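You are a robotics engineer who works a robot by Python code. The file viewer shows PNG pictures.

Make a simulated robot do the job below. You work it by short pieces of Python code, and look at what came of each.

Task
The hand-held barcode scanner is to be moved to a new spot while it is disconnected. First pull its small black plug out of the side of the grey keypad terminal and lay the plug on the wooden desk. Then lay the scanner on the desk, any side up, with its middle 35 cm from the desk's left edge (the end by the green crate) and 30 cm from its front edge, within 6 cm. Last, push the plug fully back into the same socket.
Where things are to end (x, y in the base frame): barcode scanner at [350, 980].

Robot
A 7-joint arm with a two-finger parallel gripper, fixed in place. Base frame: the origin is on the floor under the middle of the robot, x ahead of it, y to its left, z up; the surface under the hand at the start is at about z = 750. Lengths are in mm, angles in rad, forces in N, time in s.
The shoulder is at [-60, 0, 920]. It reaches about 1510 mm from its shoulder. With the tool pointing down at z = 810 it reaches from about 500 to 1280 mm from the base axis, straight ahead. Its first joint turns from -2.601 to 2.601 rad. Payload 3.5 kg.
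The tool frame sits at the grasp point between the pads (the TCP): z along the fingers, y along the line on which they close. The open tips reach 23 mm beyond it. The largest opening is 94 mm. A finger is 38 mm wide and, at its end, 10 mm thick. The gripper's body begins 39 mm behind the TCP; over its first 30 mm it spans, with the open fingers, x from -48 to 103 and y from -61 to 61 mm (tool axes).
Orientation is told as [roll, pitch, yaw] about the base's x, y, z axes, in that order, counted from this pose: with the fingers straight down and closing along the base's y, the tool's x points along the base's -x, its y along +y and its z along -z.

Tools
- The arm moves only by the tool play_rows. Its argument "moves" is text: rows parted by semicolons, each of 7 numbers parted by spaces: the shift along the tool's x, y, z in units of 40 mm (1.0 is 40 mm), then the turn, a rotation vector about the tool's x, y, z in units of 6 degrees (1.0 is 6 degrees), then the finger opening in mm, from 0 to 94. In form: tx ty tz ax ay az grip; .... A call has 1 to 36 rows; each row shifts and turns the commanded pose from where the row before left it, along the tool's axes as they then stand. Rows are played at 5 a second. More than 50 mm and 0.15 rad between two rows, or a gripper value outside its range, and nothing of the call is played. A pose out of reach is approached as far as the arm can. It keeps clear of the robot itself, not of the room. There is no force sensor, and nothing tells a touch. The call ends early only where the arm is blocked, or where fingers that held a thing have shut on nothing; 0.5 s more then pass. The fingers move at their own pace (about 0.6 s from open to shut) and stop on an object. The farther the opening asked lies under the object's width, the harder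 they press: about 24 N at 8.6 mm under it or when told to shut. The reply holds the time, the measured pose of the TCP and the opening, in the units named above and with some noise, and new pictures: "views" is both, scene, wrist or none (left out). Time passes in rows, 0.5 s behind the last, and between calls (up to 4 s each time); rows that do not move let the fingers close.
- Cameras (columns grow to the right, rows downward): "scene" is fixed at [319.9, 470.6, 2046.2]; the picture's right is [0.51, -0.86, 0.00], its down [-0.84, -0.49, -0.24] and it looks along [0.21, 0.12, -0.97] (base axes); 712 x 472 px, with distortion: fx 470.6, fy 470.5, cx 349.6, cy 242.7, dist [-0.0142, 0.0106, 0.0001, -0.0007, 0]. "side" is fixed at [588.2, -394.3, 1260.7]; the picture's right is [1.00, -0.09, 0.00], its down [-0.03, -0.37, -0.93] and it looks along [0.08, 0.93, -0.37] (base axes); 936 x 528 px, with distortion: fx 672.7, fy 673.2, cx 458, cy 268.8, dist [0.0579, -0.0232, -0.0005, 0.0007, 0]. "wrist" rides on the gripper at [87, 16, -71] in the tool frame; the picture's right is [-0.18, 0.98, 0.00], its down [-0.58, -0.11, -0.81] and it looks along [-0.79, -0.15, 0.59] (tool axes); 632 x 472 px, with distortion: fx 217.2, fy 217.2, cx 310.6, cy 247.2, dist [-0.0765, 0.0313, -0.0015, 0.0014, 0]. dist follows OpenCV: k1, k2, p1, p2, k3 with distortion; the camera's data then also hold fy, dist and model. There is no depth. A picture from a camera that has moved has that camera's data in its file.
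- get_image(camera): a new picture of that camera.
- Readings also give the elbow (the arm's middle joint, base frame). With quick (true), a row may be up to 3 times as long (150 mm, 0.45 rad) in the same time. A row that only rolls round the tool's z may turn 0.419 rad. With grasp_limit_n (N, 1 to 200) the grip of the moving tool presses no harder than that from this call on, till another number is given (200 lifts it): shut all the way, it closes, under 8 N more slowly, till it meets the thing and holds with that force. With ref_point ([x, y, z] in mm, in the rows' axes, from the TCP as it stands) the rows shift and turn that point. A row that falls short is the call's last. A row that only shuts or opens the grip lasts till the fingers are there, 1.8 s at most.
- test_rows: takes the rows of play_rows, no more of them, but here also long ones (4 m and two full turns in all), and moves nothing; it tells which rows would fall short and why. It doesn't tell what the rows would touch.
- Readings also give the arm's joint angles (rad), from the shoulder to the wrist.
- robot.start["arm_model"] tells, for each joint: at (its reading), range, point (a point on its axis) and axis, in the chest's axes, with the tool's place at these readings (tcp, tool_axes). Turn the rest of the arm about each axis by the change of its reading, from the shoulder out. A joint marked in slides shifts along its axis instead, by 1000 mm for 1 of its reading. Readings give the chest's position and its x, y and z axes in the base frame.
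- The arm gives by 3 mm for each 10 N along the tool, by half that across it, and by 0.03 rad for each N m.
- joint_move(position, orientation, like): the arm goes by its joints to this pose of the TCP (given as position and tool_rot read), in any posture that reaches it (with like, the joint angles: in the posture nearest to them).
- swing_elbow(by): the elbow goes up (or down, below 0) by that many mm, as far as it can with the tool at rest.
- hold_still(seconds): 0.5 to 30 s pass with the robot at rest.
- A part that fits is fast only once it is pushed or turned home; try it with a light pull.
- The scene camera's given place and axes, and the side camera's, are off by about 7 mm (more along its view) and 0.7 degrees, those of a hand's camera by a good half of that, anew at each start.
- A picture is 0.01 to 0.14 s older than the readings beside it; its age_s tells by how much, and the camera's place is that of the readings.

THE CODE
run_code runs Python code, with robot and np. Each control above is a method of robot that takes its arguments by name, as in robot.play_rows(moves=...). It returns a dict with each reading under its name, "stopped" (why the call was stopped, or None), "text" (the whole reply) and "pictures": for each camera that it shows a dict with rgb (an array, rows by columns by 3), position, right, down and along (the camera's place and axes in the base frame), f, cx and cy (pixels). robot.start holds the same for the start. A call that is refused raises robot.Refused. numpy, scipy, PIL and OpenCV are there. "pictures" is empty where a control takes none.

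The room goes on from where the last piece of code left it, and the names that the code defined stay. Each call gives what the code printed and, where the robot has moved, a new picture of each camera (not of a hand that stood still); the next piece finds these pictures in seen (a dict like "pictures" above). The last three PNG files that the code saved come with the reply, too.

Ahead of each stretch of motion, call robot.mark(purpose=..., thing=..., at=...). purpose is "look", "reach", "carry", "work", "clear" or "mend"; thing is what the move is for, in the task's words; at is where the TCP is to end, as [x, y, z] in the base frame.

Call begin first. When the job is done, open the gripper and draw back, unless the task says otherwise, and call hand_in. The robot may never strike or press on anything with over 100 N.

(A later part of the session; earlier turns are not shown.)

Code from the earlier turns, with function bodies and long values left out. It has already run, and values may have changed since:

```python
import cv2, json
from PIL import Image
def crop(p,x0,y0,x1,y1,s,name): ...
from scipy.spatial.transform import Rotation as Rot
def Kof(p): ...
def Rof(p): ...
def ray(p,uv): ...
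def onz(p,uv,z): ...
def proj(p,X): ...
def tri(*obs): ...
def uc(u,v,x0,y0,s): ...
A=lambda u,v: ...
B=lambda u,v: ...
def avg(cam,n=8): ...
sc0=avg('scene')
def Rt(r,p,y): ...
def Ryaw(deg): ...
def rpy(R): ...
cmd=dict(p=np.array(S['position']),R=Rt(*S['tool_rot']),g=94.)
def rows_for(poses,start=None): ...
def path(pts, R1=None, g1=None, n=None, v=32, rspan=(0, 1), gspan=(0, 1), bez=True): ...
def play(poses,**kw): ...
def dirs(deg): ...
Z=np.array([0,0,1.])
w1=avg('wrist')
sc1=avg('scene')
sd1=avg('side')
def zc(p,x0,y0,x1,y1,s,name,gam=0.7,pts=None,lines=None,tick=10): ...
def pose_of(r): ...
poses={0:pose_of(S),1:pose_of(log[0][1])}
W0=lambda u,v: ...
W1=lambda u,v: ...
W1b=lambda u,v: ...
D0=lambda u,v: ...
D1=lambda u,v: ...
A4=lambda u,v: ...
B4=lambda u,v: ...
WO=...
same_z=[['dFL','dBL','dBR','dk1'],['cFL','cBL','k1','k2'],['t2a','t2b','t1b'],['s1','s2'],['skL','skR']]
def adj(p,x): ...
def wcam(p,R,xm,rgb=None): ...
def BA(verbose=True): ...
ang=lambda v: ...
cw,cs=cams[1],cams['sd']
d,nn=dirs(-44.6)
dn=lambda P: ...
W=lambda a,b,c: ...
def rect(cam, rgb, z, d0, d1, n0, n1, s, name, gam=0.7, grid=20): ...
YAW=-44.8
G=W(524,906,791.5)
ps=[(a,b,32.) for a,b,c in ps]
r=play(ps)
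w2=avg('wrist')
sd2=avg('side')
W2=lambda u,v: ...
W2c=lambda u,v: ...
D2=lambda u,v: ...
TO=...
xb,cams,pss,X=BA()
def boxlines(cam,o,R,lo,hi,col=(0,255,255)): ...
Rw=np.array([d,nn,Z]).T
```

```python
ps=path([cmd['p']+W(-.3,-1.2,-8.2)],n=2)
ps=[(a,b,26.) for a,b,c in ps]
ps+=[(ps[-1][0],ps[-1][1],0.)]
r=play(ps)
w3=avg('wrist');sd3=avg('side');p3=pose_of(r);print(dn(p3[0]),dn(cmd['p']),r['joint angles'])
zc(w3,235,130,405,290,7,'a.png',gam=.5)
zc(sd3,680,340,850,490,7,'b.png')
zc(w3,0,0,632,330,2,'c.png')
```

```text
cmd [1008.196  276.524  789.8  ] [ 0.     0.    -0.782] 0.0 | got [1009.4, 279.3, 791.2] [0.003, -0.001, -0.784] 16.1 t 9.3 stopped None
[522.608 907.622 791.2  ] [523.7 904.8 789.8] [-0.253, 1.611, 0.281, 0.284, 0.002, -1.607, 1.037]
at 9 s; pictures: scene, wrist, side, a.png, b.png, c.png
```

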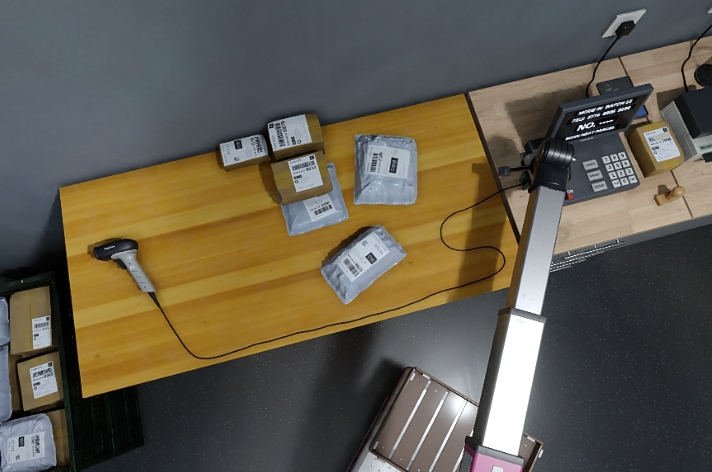

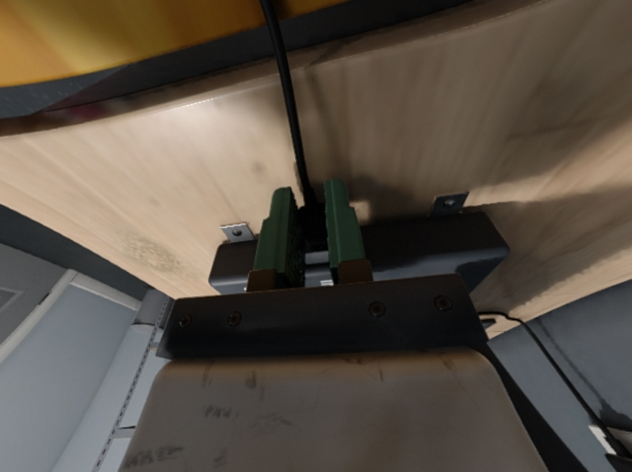

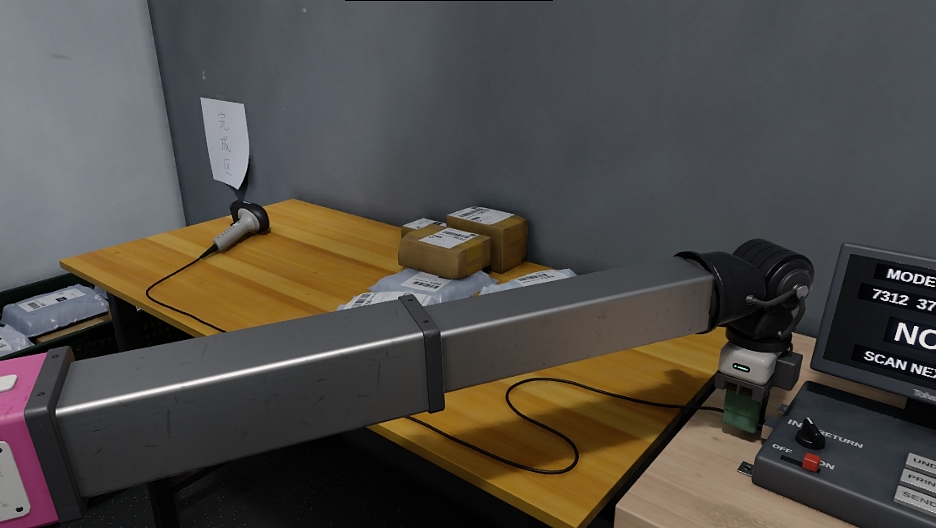

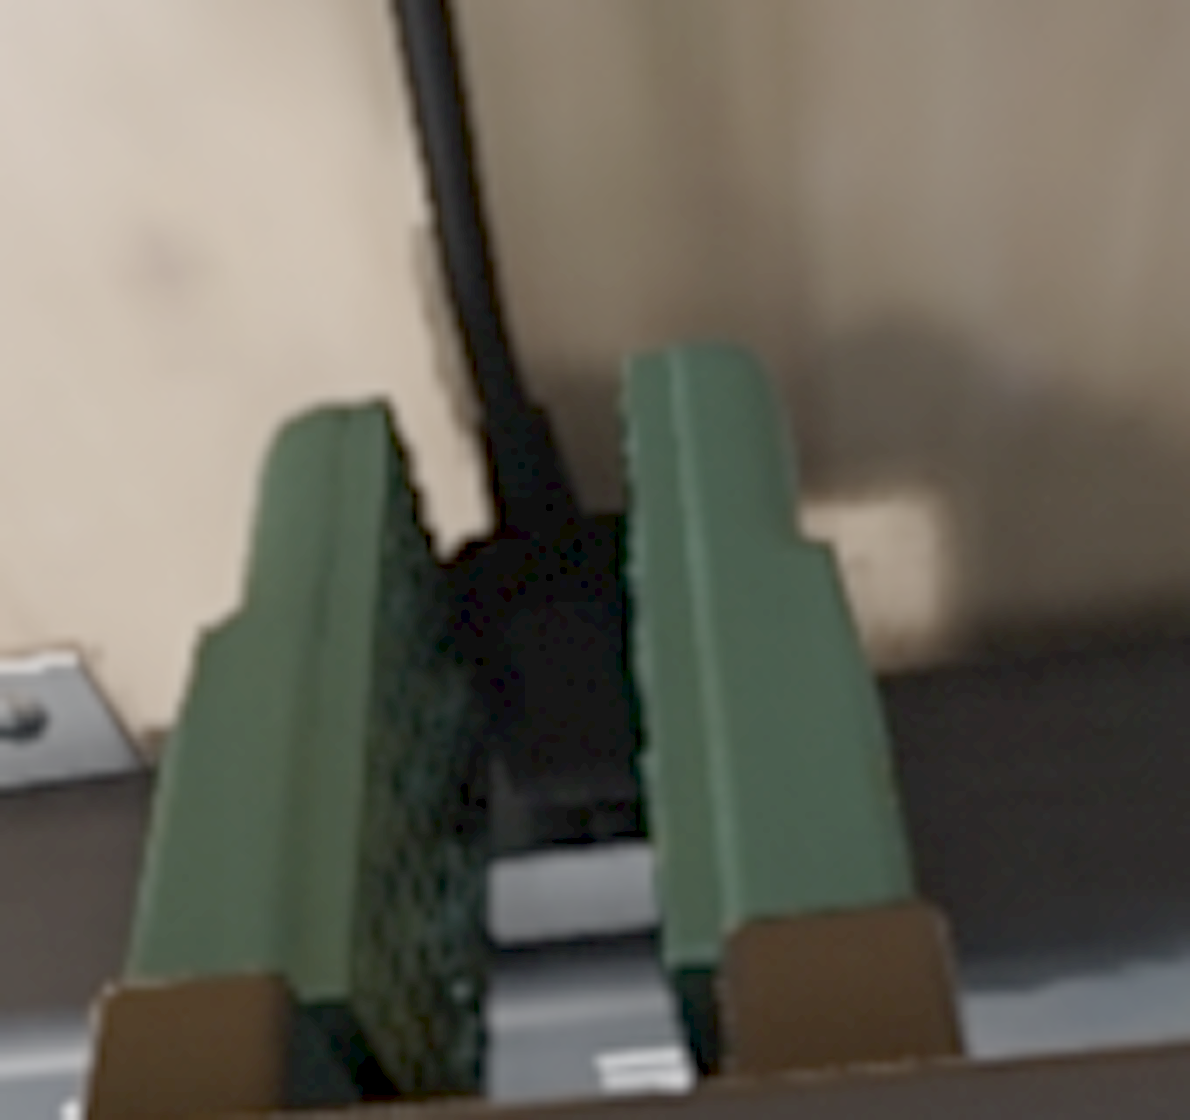

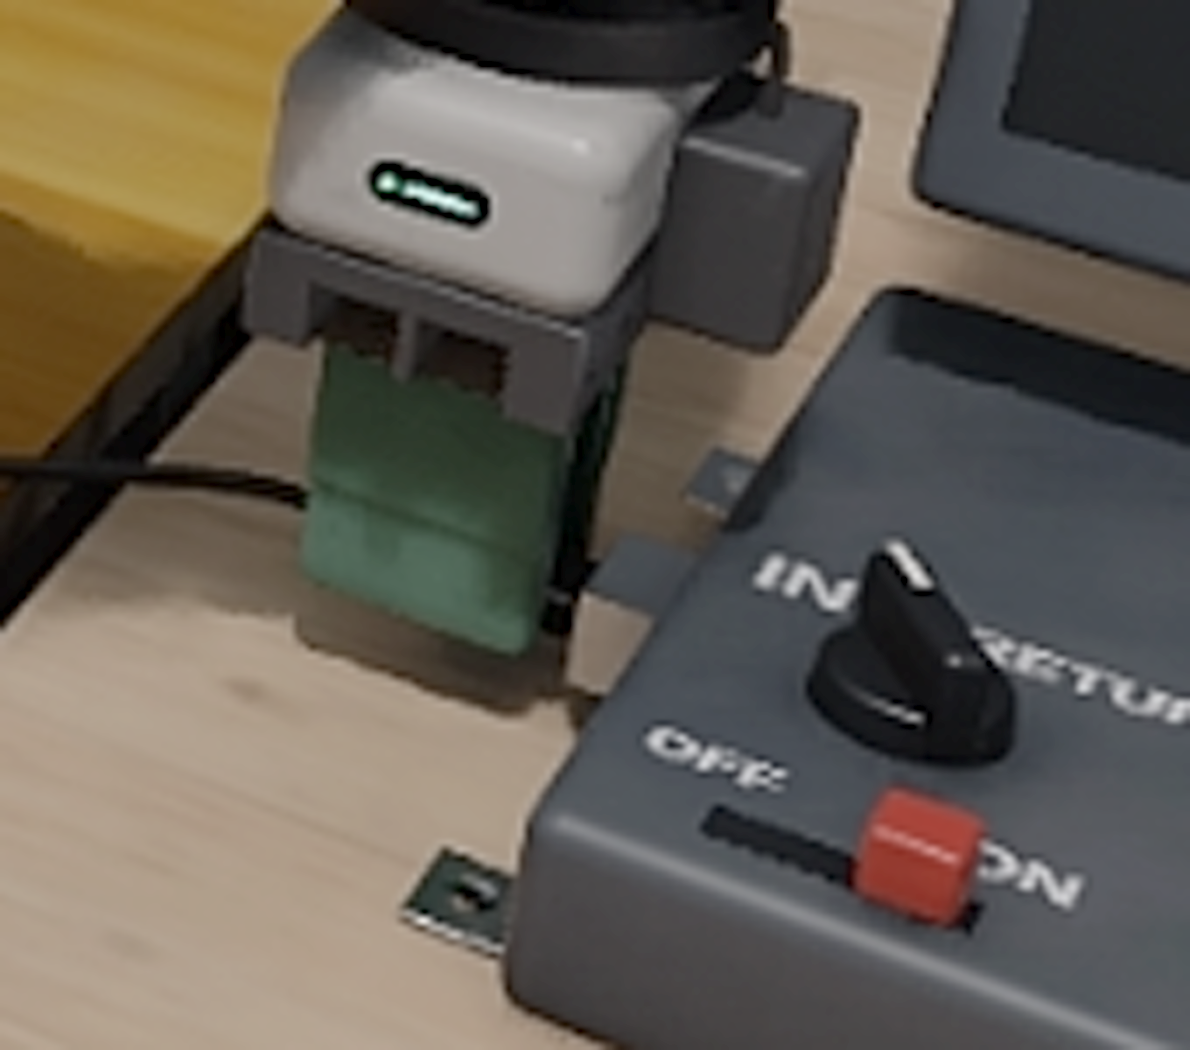

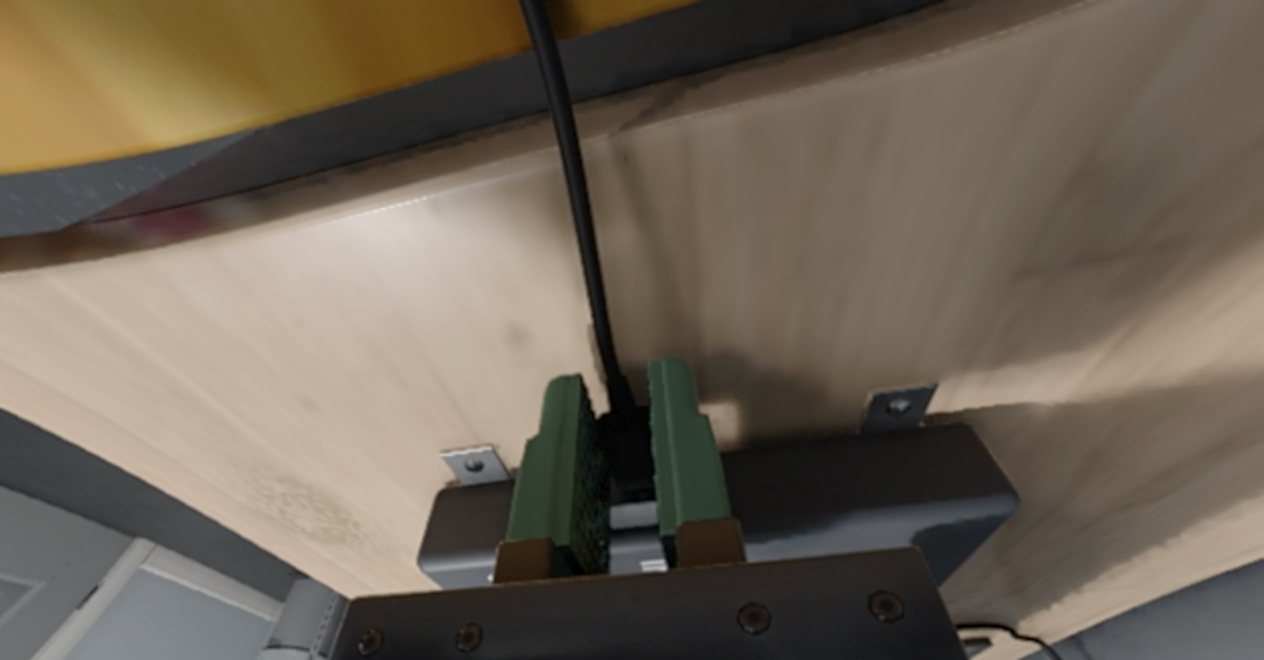

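```python
dd,nd=dirs(YAW)
cmd3=dict(cmd)
T=cmd['p']-32*dd
robot.mark(purpose='work',thing='small black plug',at=list(T))
r=play(path([T],n=8))
w4=avg('wrist');sd4=avg('side');sc4=avg('scene');p4=pose_of(r);print(dn(p4[0]),dn(cmd['p']),r['joint angles'])
zc(w4,235,130,405,290,7,'a.png',gam=.5)
zc(sd4,680,340,850,490,7,'b.png')
rect(cams['sc'],sc1['rgb'],750,-850,600,560,1300,1,'c.png',grid=100)
```

```text
cmd [985.49  299.072 789.8  ] [ 0.     0.    -0.782] 0.0 | got [987.9, 298.5, 791.4] [0.003, -0.002, -0.784] 16.1 t 11.1 stopped None
[493.818 906.197 791.4  ] [491.7   904.912 789.8  ] [-0.278, 1.611, 0.272, 0.278, 0.0, -1.607, 1.061]
at 11 s; pictures: scene, wrist, side, a.png, b.png, c.png
```

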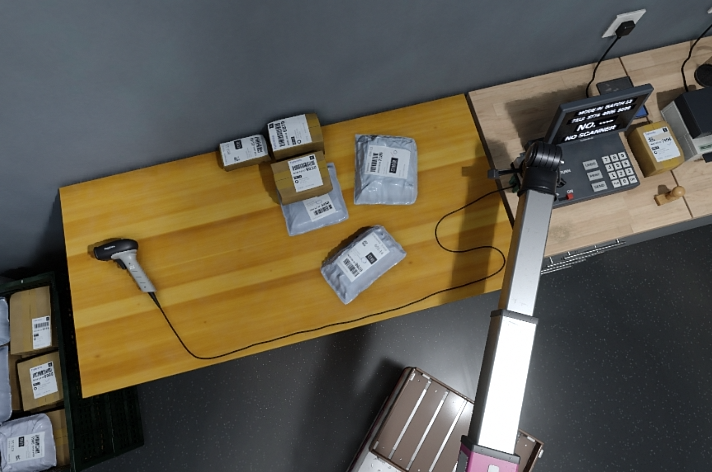

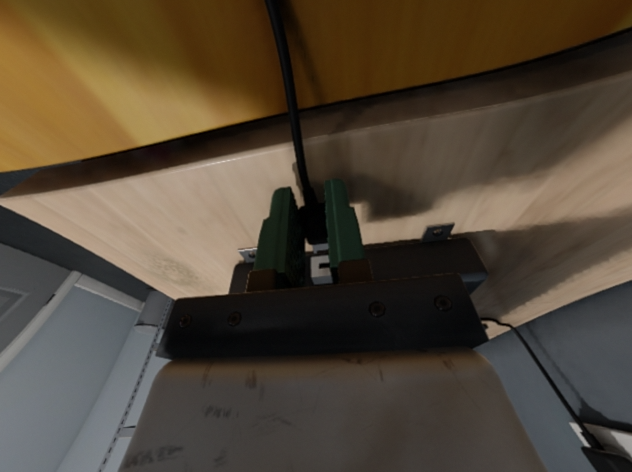

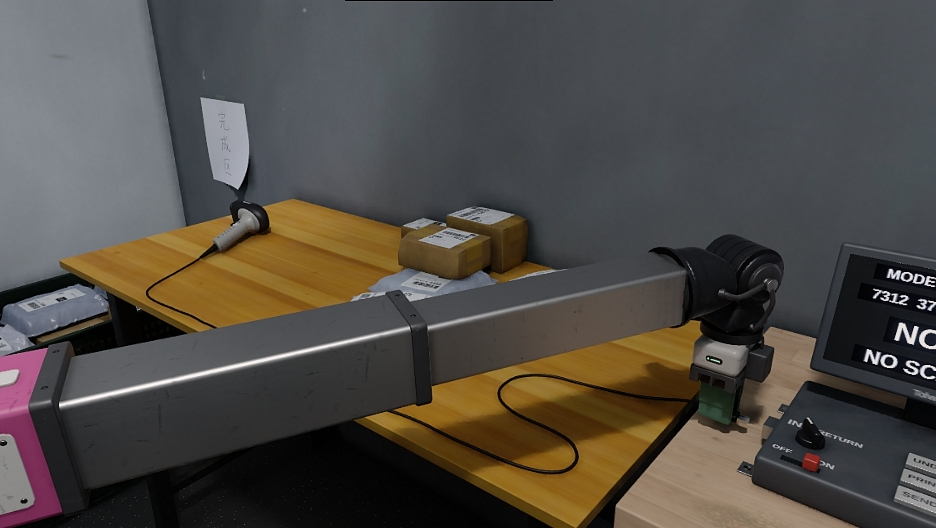

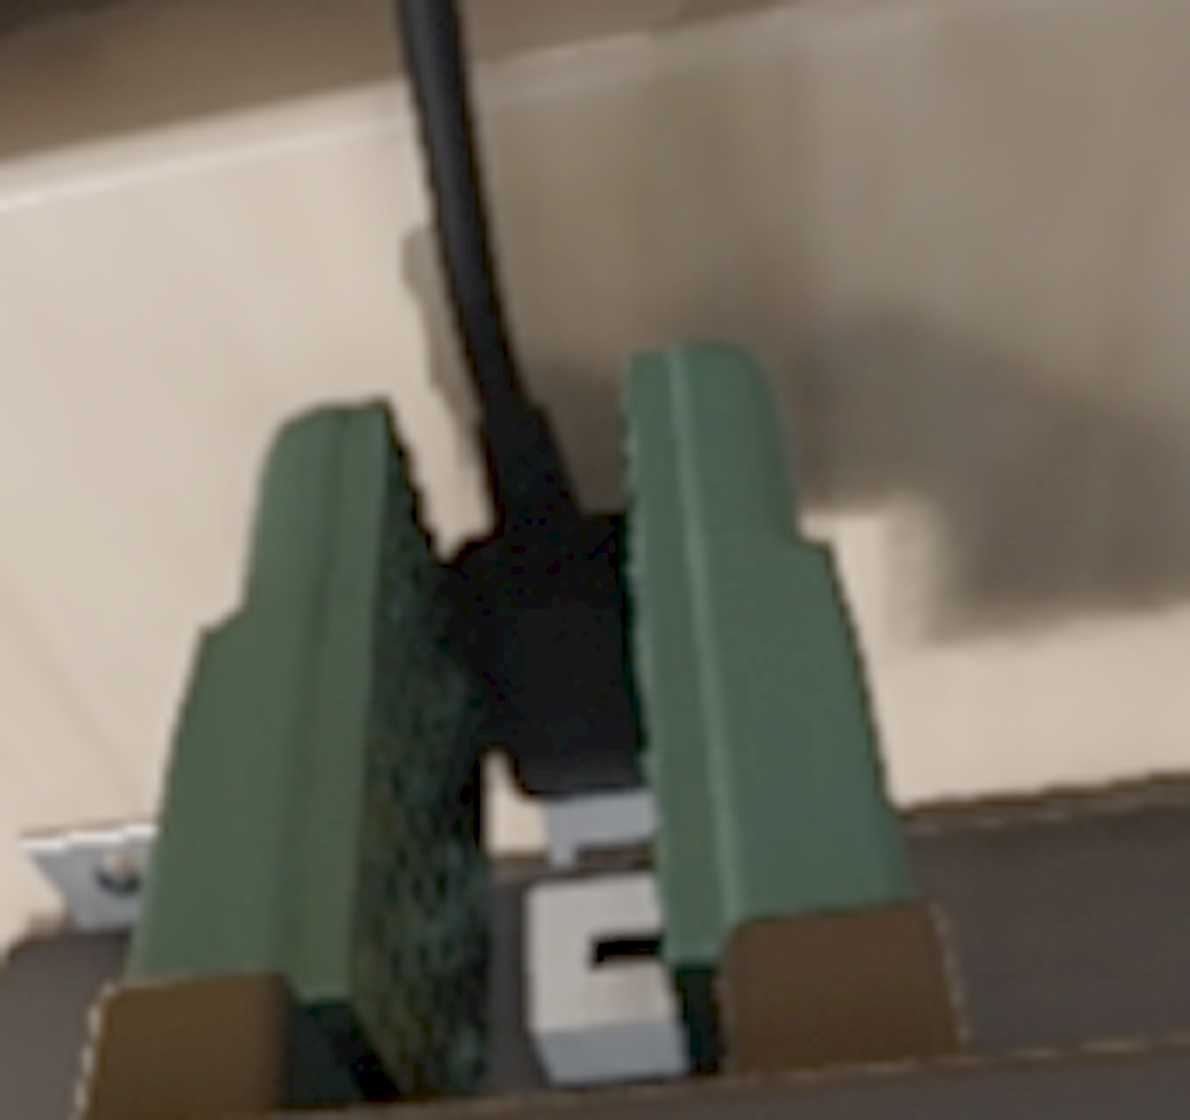

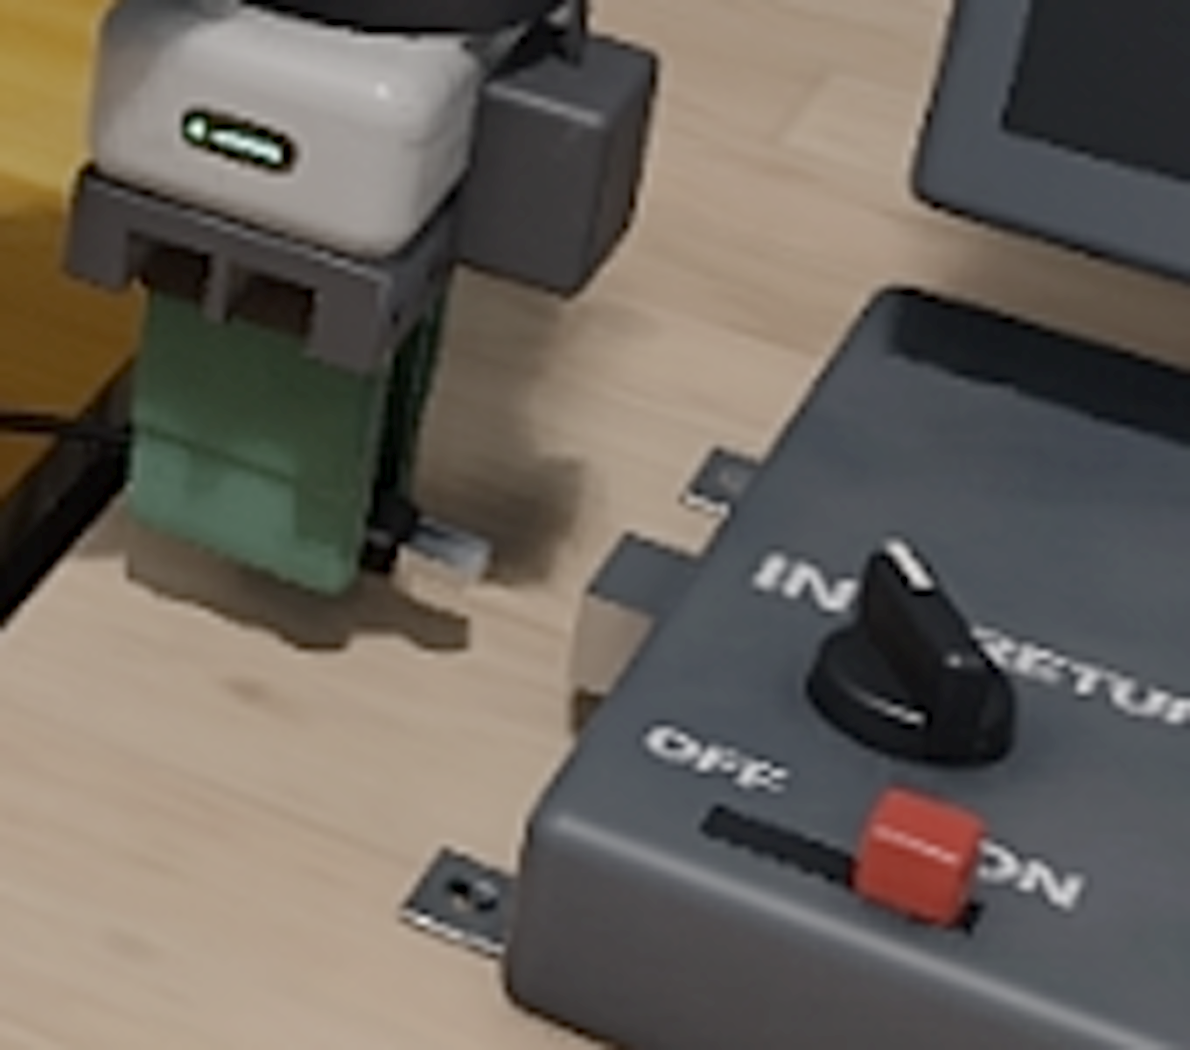

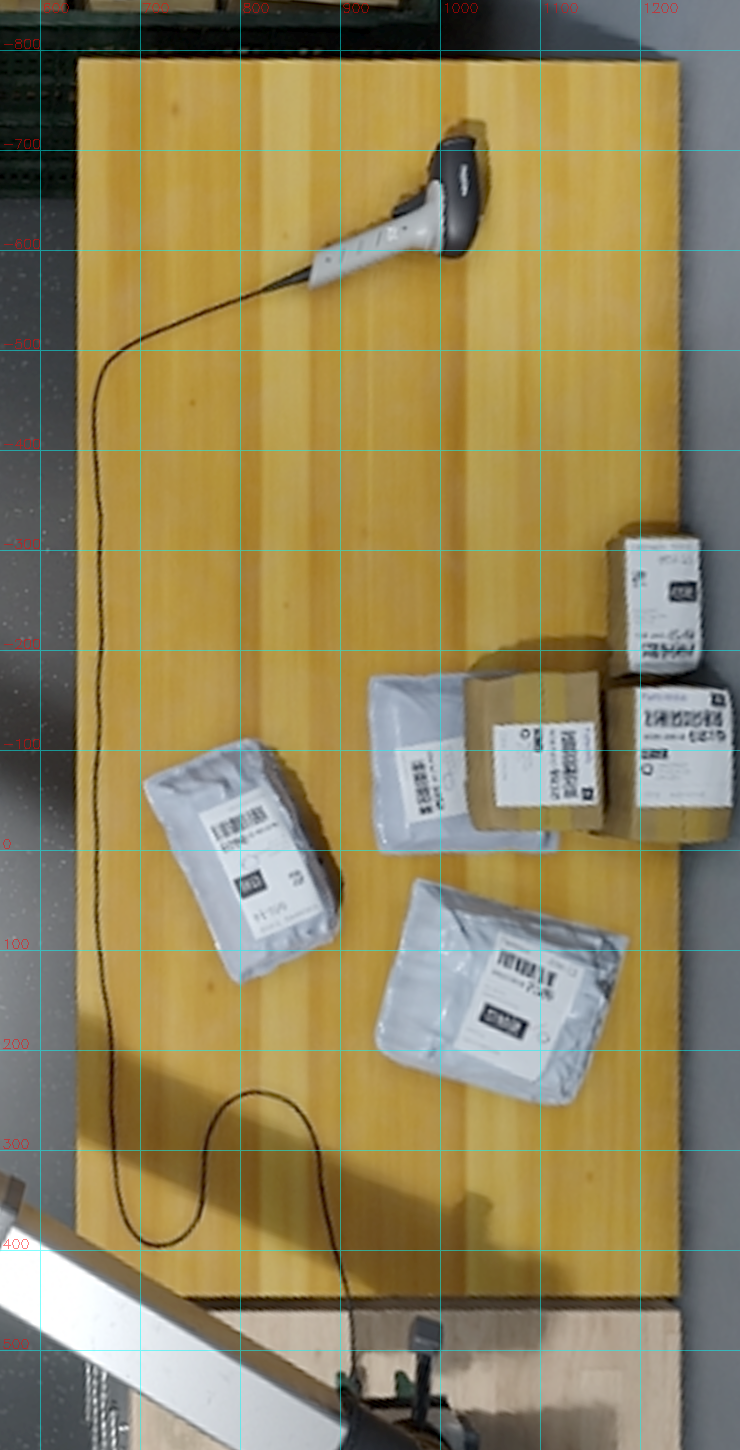

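```python
cmd4=dict(cmd)
T=W(378,908,772.0)
robot.mark(purpose='carry',thing='small black plug',at=list(T))
r=play(path([W(440,906,805),W(378,908,805),T],n=10))
w5=avg('wrist');sd5=avg('side');p5=pose_of(r);print(dn(p5[0]),dn(cmd['p']),r['joint angles'])
zc(w5,235,130,405,290,7,'a.png',gam=.5)
zc(sd5,570,330,720,450,8,'b.png')
```

```text
cmd [906.701 381.106 772.   ] [ 0.     0.    -0.782] 0.0 | got [916.1, 373.4, 791.3] [0.002, -0.002, -0.784] 0.0 t 13.0 stopped stopped in row 8: the held thing left the tool; the commanded pose is now the measured one
t: 13.0
position: [916.1, 373.4, 791.3]
tool_rot: [0.002, -0.002, -0.784]
finger_gap: 0.0
joint angles: [-0.367, 1.613, 0.251, 0.255, 0.0, -1.609, 1.148]
elbow: [820.2, 337.4, 959.3]
joints allow a turn about the tool's z of: [1.745, -4.014]
chest position: [-59.9, 1.3, 919.1]
chest axes: [[1.0, -0.0002, 0.0001], [0.0002, 1.0, -0.0009], [-0.0001, 0.0009, 1.0]]
stopped in row 8: the held thing left the tool; the commanded pose is now the measured one
[390.103 909.113 791.3  ] [378. 908. 772.] [-0.367, 1.613, 0.251, 0.255, 0.0, -1.609, 1.148]
at 13 s; pictures: scene, wrist, side, a.png, b.png
```

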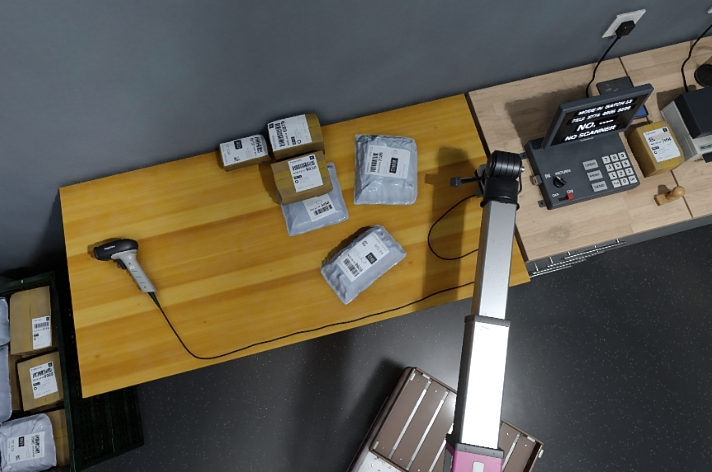

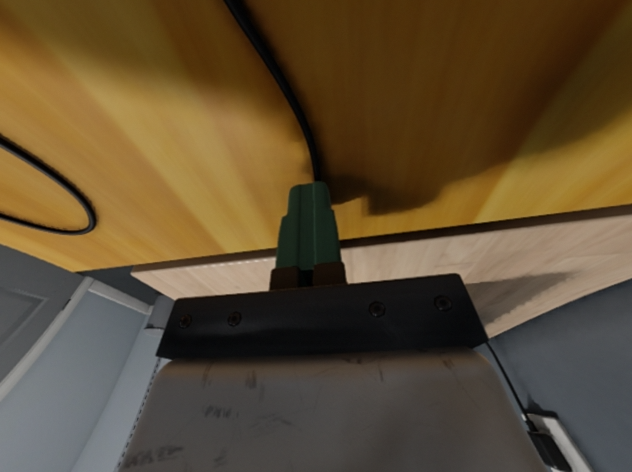

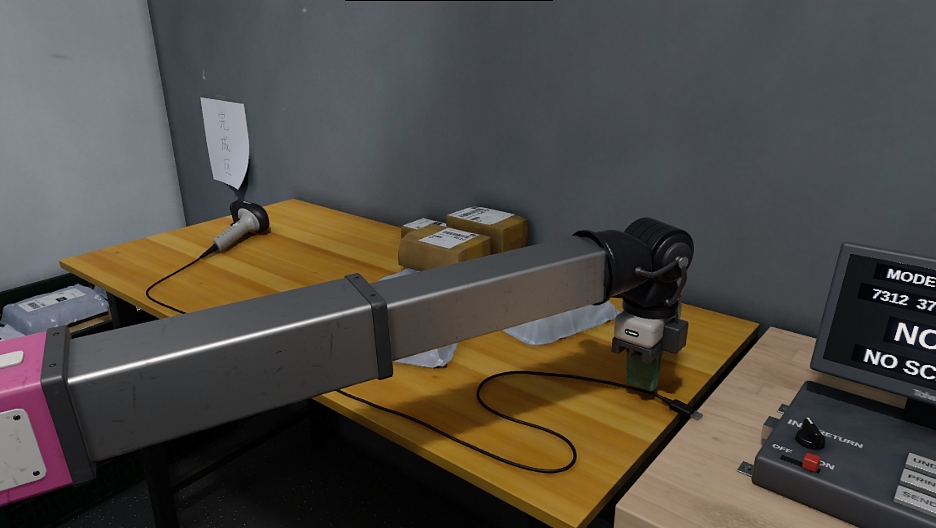

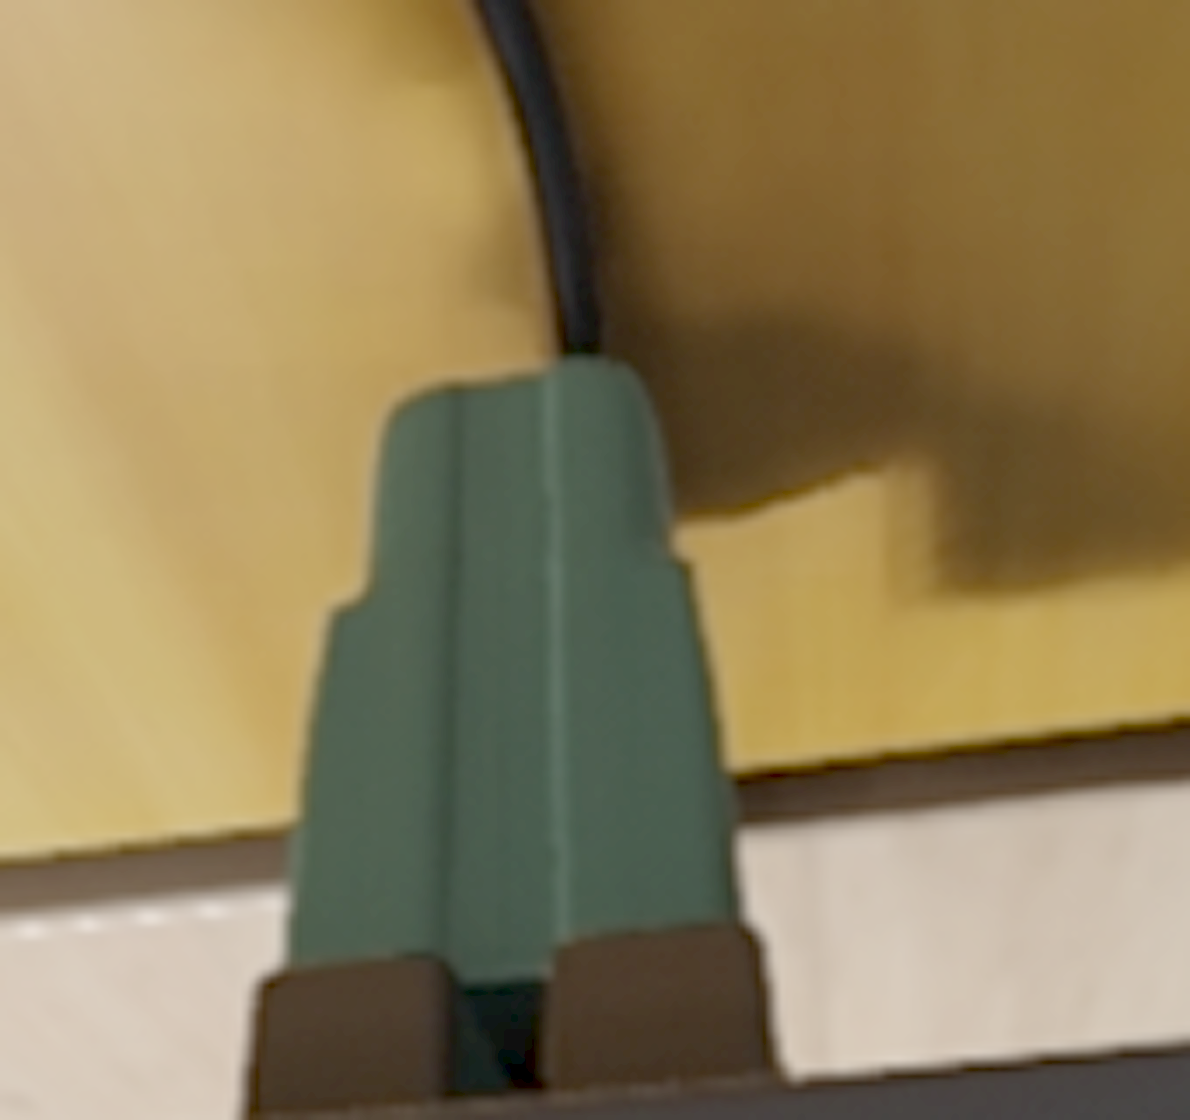

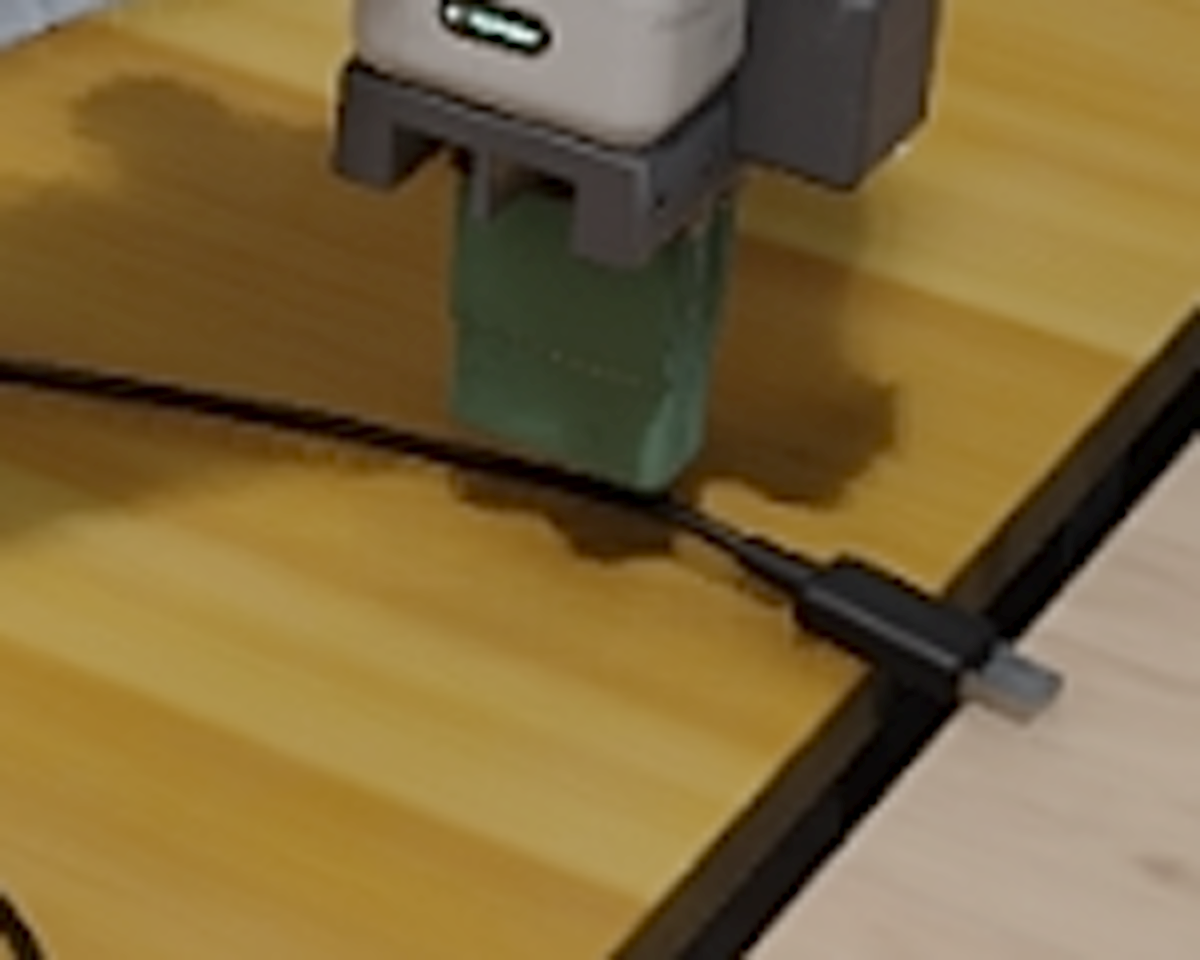

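```python
cmd.update(p=p5[0].copy(),R=p5[1].copy(),g=0.)
a=zc(w3,285,175,340,260,10,None,gam=.5);b=zc(w4,285,175,340,260,10,None,gam=.5)
m=a.copy();m[...,0]=b[...,0]
Image.fromarray(np.hstack([a,b,m])).save('a.png')
D5=lambda u,v:uc(u,v,570,330,8)
for n,uv,z in [('top rl',(803,588),757),('top rr',(845,555),757.5),('top fl',(962,672),757),('top fr',(1003,635),757.5),('tip l',(1033,700),756),('tip r',(1063,675),756),('relief',(735,545),754)]:
    print(n,dn(onz(cams['sd'],D5(*uv),z)))
def pluglines(cam,o,R): return boxlines(cam,o,R,(-27.5,-7.6,-3.9),(0,7.6,3.9))+boxlines(cam,o,R,(0,-6,-2.25),(12,6,2.25),(255,0,255))
Rz=lambda deg:Rot.from_euler('z',deg,degrees=True).as_matrix()
zc(sd5,650,385,715,430,16,'b.png',lines=pluglines(cams['sd'],W(463,900,754),Rz(-54)))
zc(sd4,715,400,780,445,16,'c.png',lines=pluglines(cams['sd'],W(548.5-30,906.2,772.7),Rz(YAW)))
```

```text
top rl [432.809 906.771 757.   ]
top rr [434.471 919.763 757.5  ]
top fl [462.227 899.546 757.   ]
top fr [463.546 913.127 757.5  ]
tip l [473.42  900.519 756.   ]
tip r [474.508 910.34  756.   ]
relief [417.127 916.63  754.   ]
at 13 s; pictures: a.png, b.png, c.png
```

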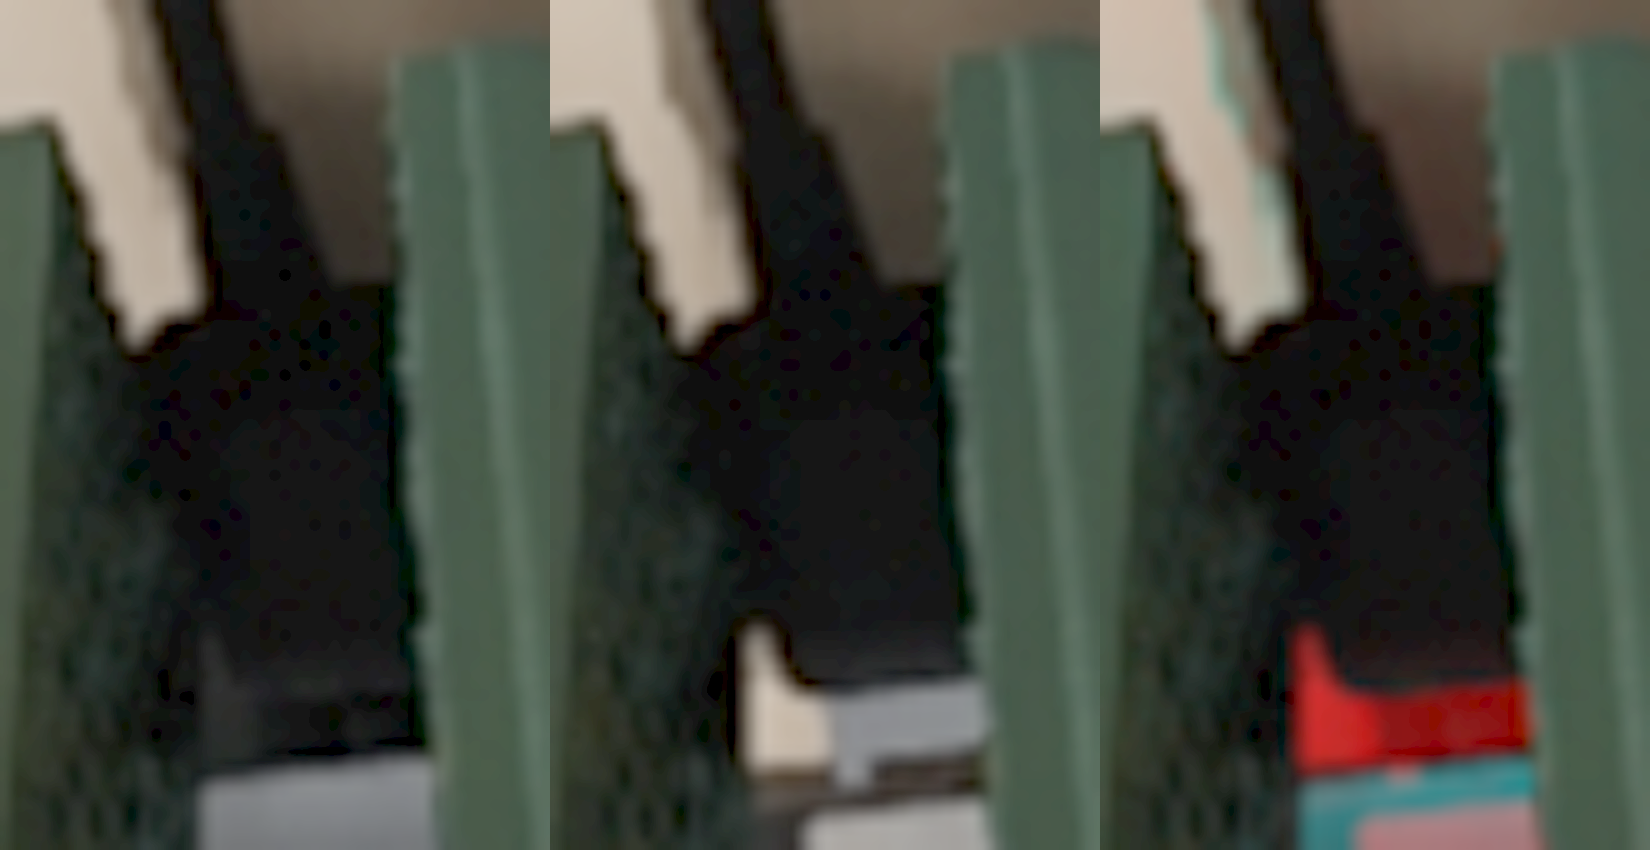

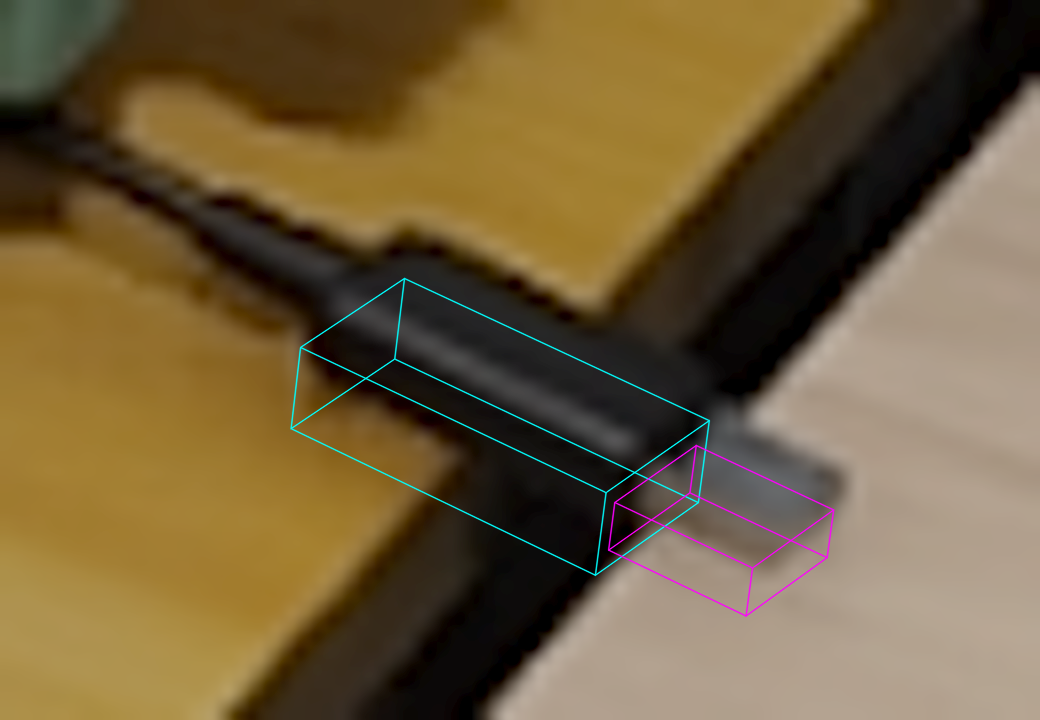

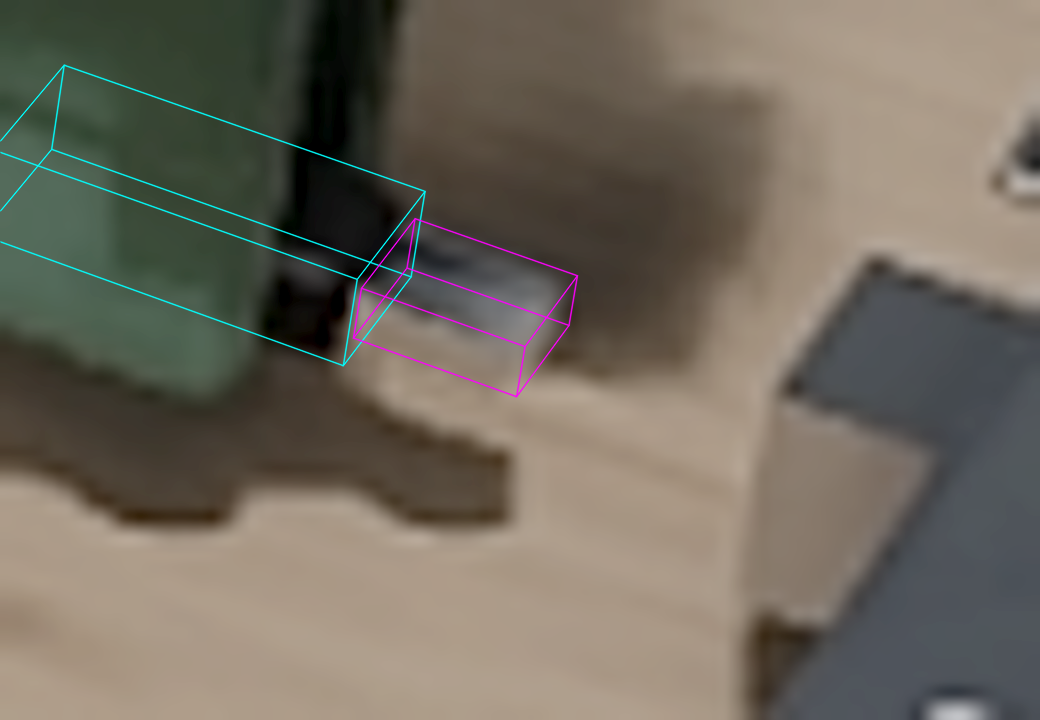

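```python
dp,npl=dirs(-57)
F=W(462.8,906.3,754)
T=F-19*dp;T[2]=786
robot.mark(purpose='mend',thing='small black plug',at=[T[0],T[1],773])
ps=path([cmd['p']*.3+T*.7+6*Z,T],Ryaw(-57),n=6)
r=play([(a,b,36.) for a,b,c in ps])
w6=avg('wrist');sd6=avg('side');p6=pose_of(r);print(dn(p6[0]),dn(cmd['p']),r['joint angles'])
c6=wcam(p6[0],p6[1],xb[12:18])
zc(w6,245,140,395,290,7,'a.png',gam=.5,lines=pluglines(c6,F,Rz(-57)))
zc(sd6,610,340,740,450,8,'b.png')
```

```text
cmd [955.539 336.288 786.   ] [ 0.     0.    -0.995] 36.0 | got [956.2, 336.7, 786.3] [-0.001, -0.004, -0.993] 36.0 t 14.5 stopped None
[444.424 911.138 786.3  ] [444.243 910.38  786.   ] [-0.319, 1.607, 0.264, 0.267, -0.003, -1.607, 1.312]
at 15 s; pictures: scene, wrist, side, a.png, b.png
```

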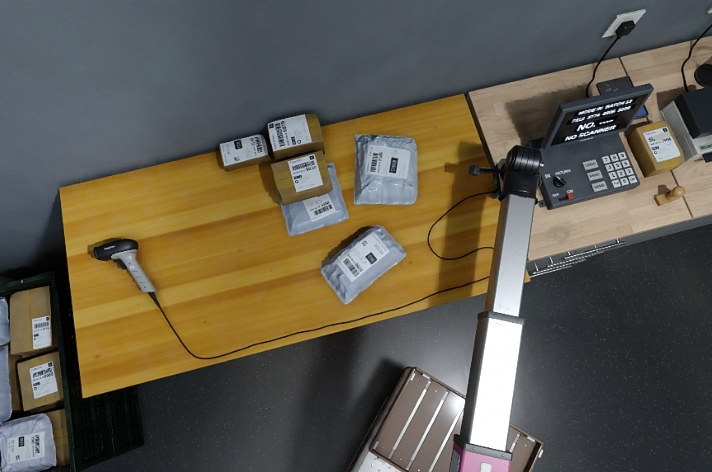

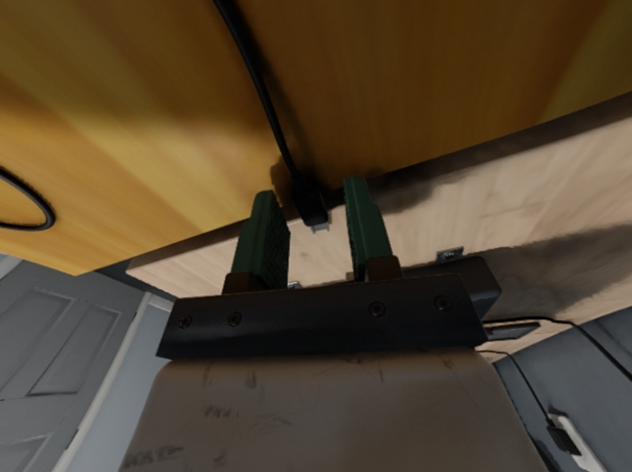

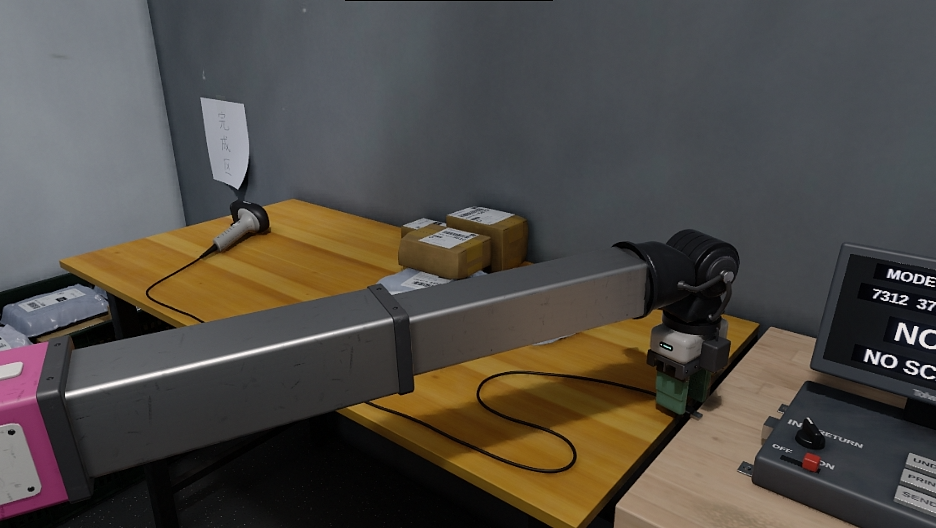

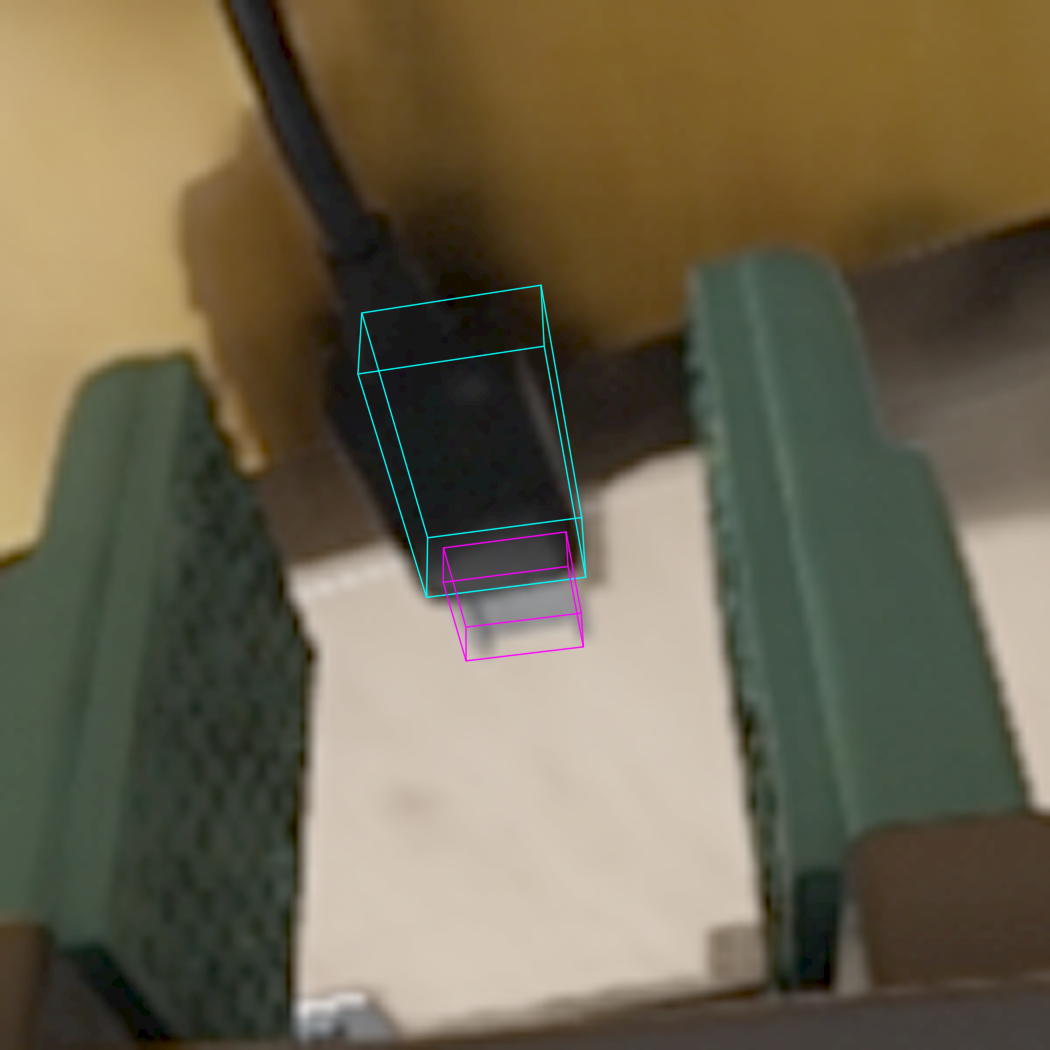

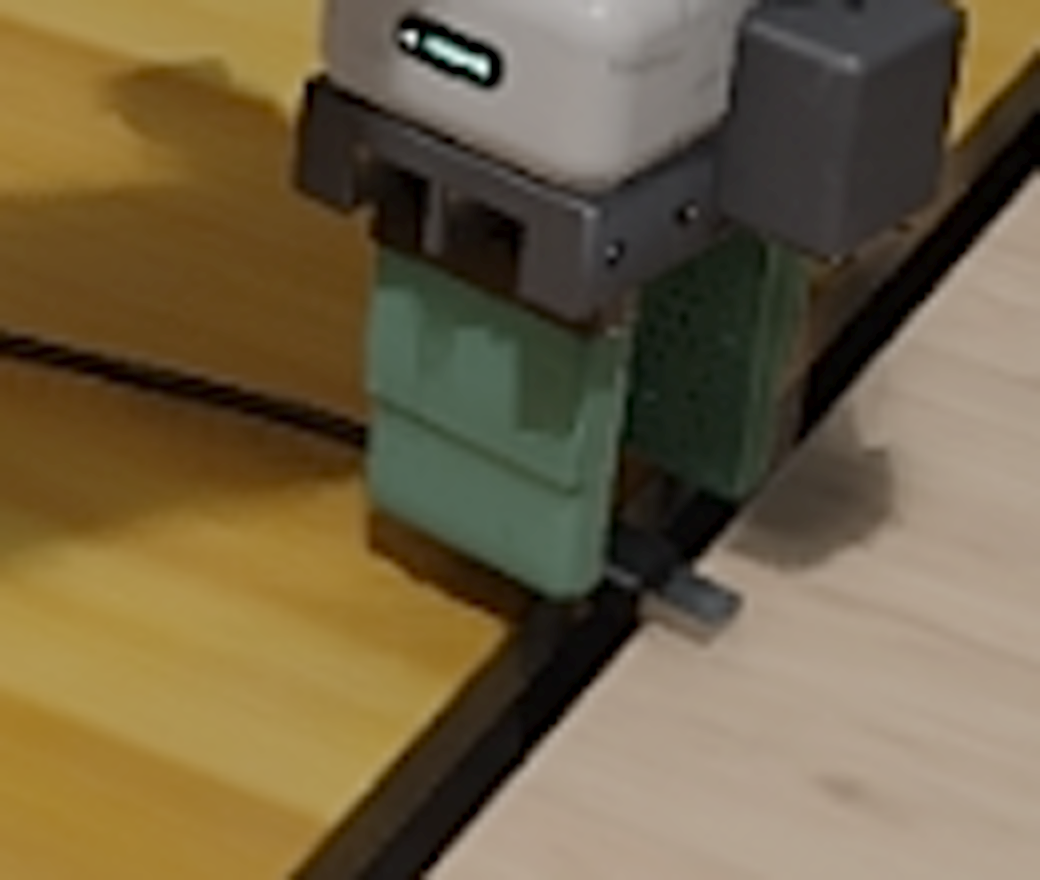

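```python
dp,npl=dirs(-52.5)
F=W(462.8,905.7,754)
T=F-19*dp;T[2]=772.4
ps=path([T+5*Z,T],Ryaw(-52.5),n=4,rspan=(0,.7))
r=play([(a,b,26.) for a,b,c in ps])
r=play([(cmd['p'],cmd['R'],0.)])
w7=avg('wrist');sd7=avg('side');p7=pose_of(r);print(dn(p7[0]),dn(cmd['p']),r['joint angles'])
c7=wcam(p7[0],p7[1],xb[12:18])
a=zc(w7,275,165,350,270,10,None,gam=.5);b=zc(w4,275,165,350,270,10,None,gam=.5)
Image.fromarray(np.hstack([a,b])).save('a.png')
zc(sd7,610,340,740,450,8,'b.png')
```

```text
cmd [953.899 334.999 772.4  ] [ 0.     0.    -0.916] 26.0 | got [954.2, 336.1, 774.8] [-0.001, 0.0, -0.916] 26.2 t 15.7 stopped None
cmd [953.899 334.999 772.4  ] [ 0.     0.    -0.916] 0.0 | got [954.5, 335.9, 774.8] [0.001, -0.001, -0.914] 16.1 t 16.3 stopped None
[443.776 909.375 774.8  ] [443.98  908.311 772.4  ] [-0.319, 1.595, 0.262, 0.267, 0.0, -1.595, 1.234]
at 16 s; pictures: scene, wrist, side, a.png, b.png
```

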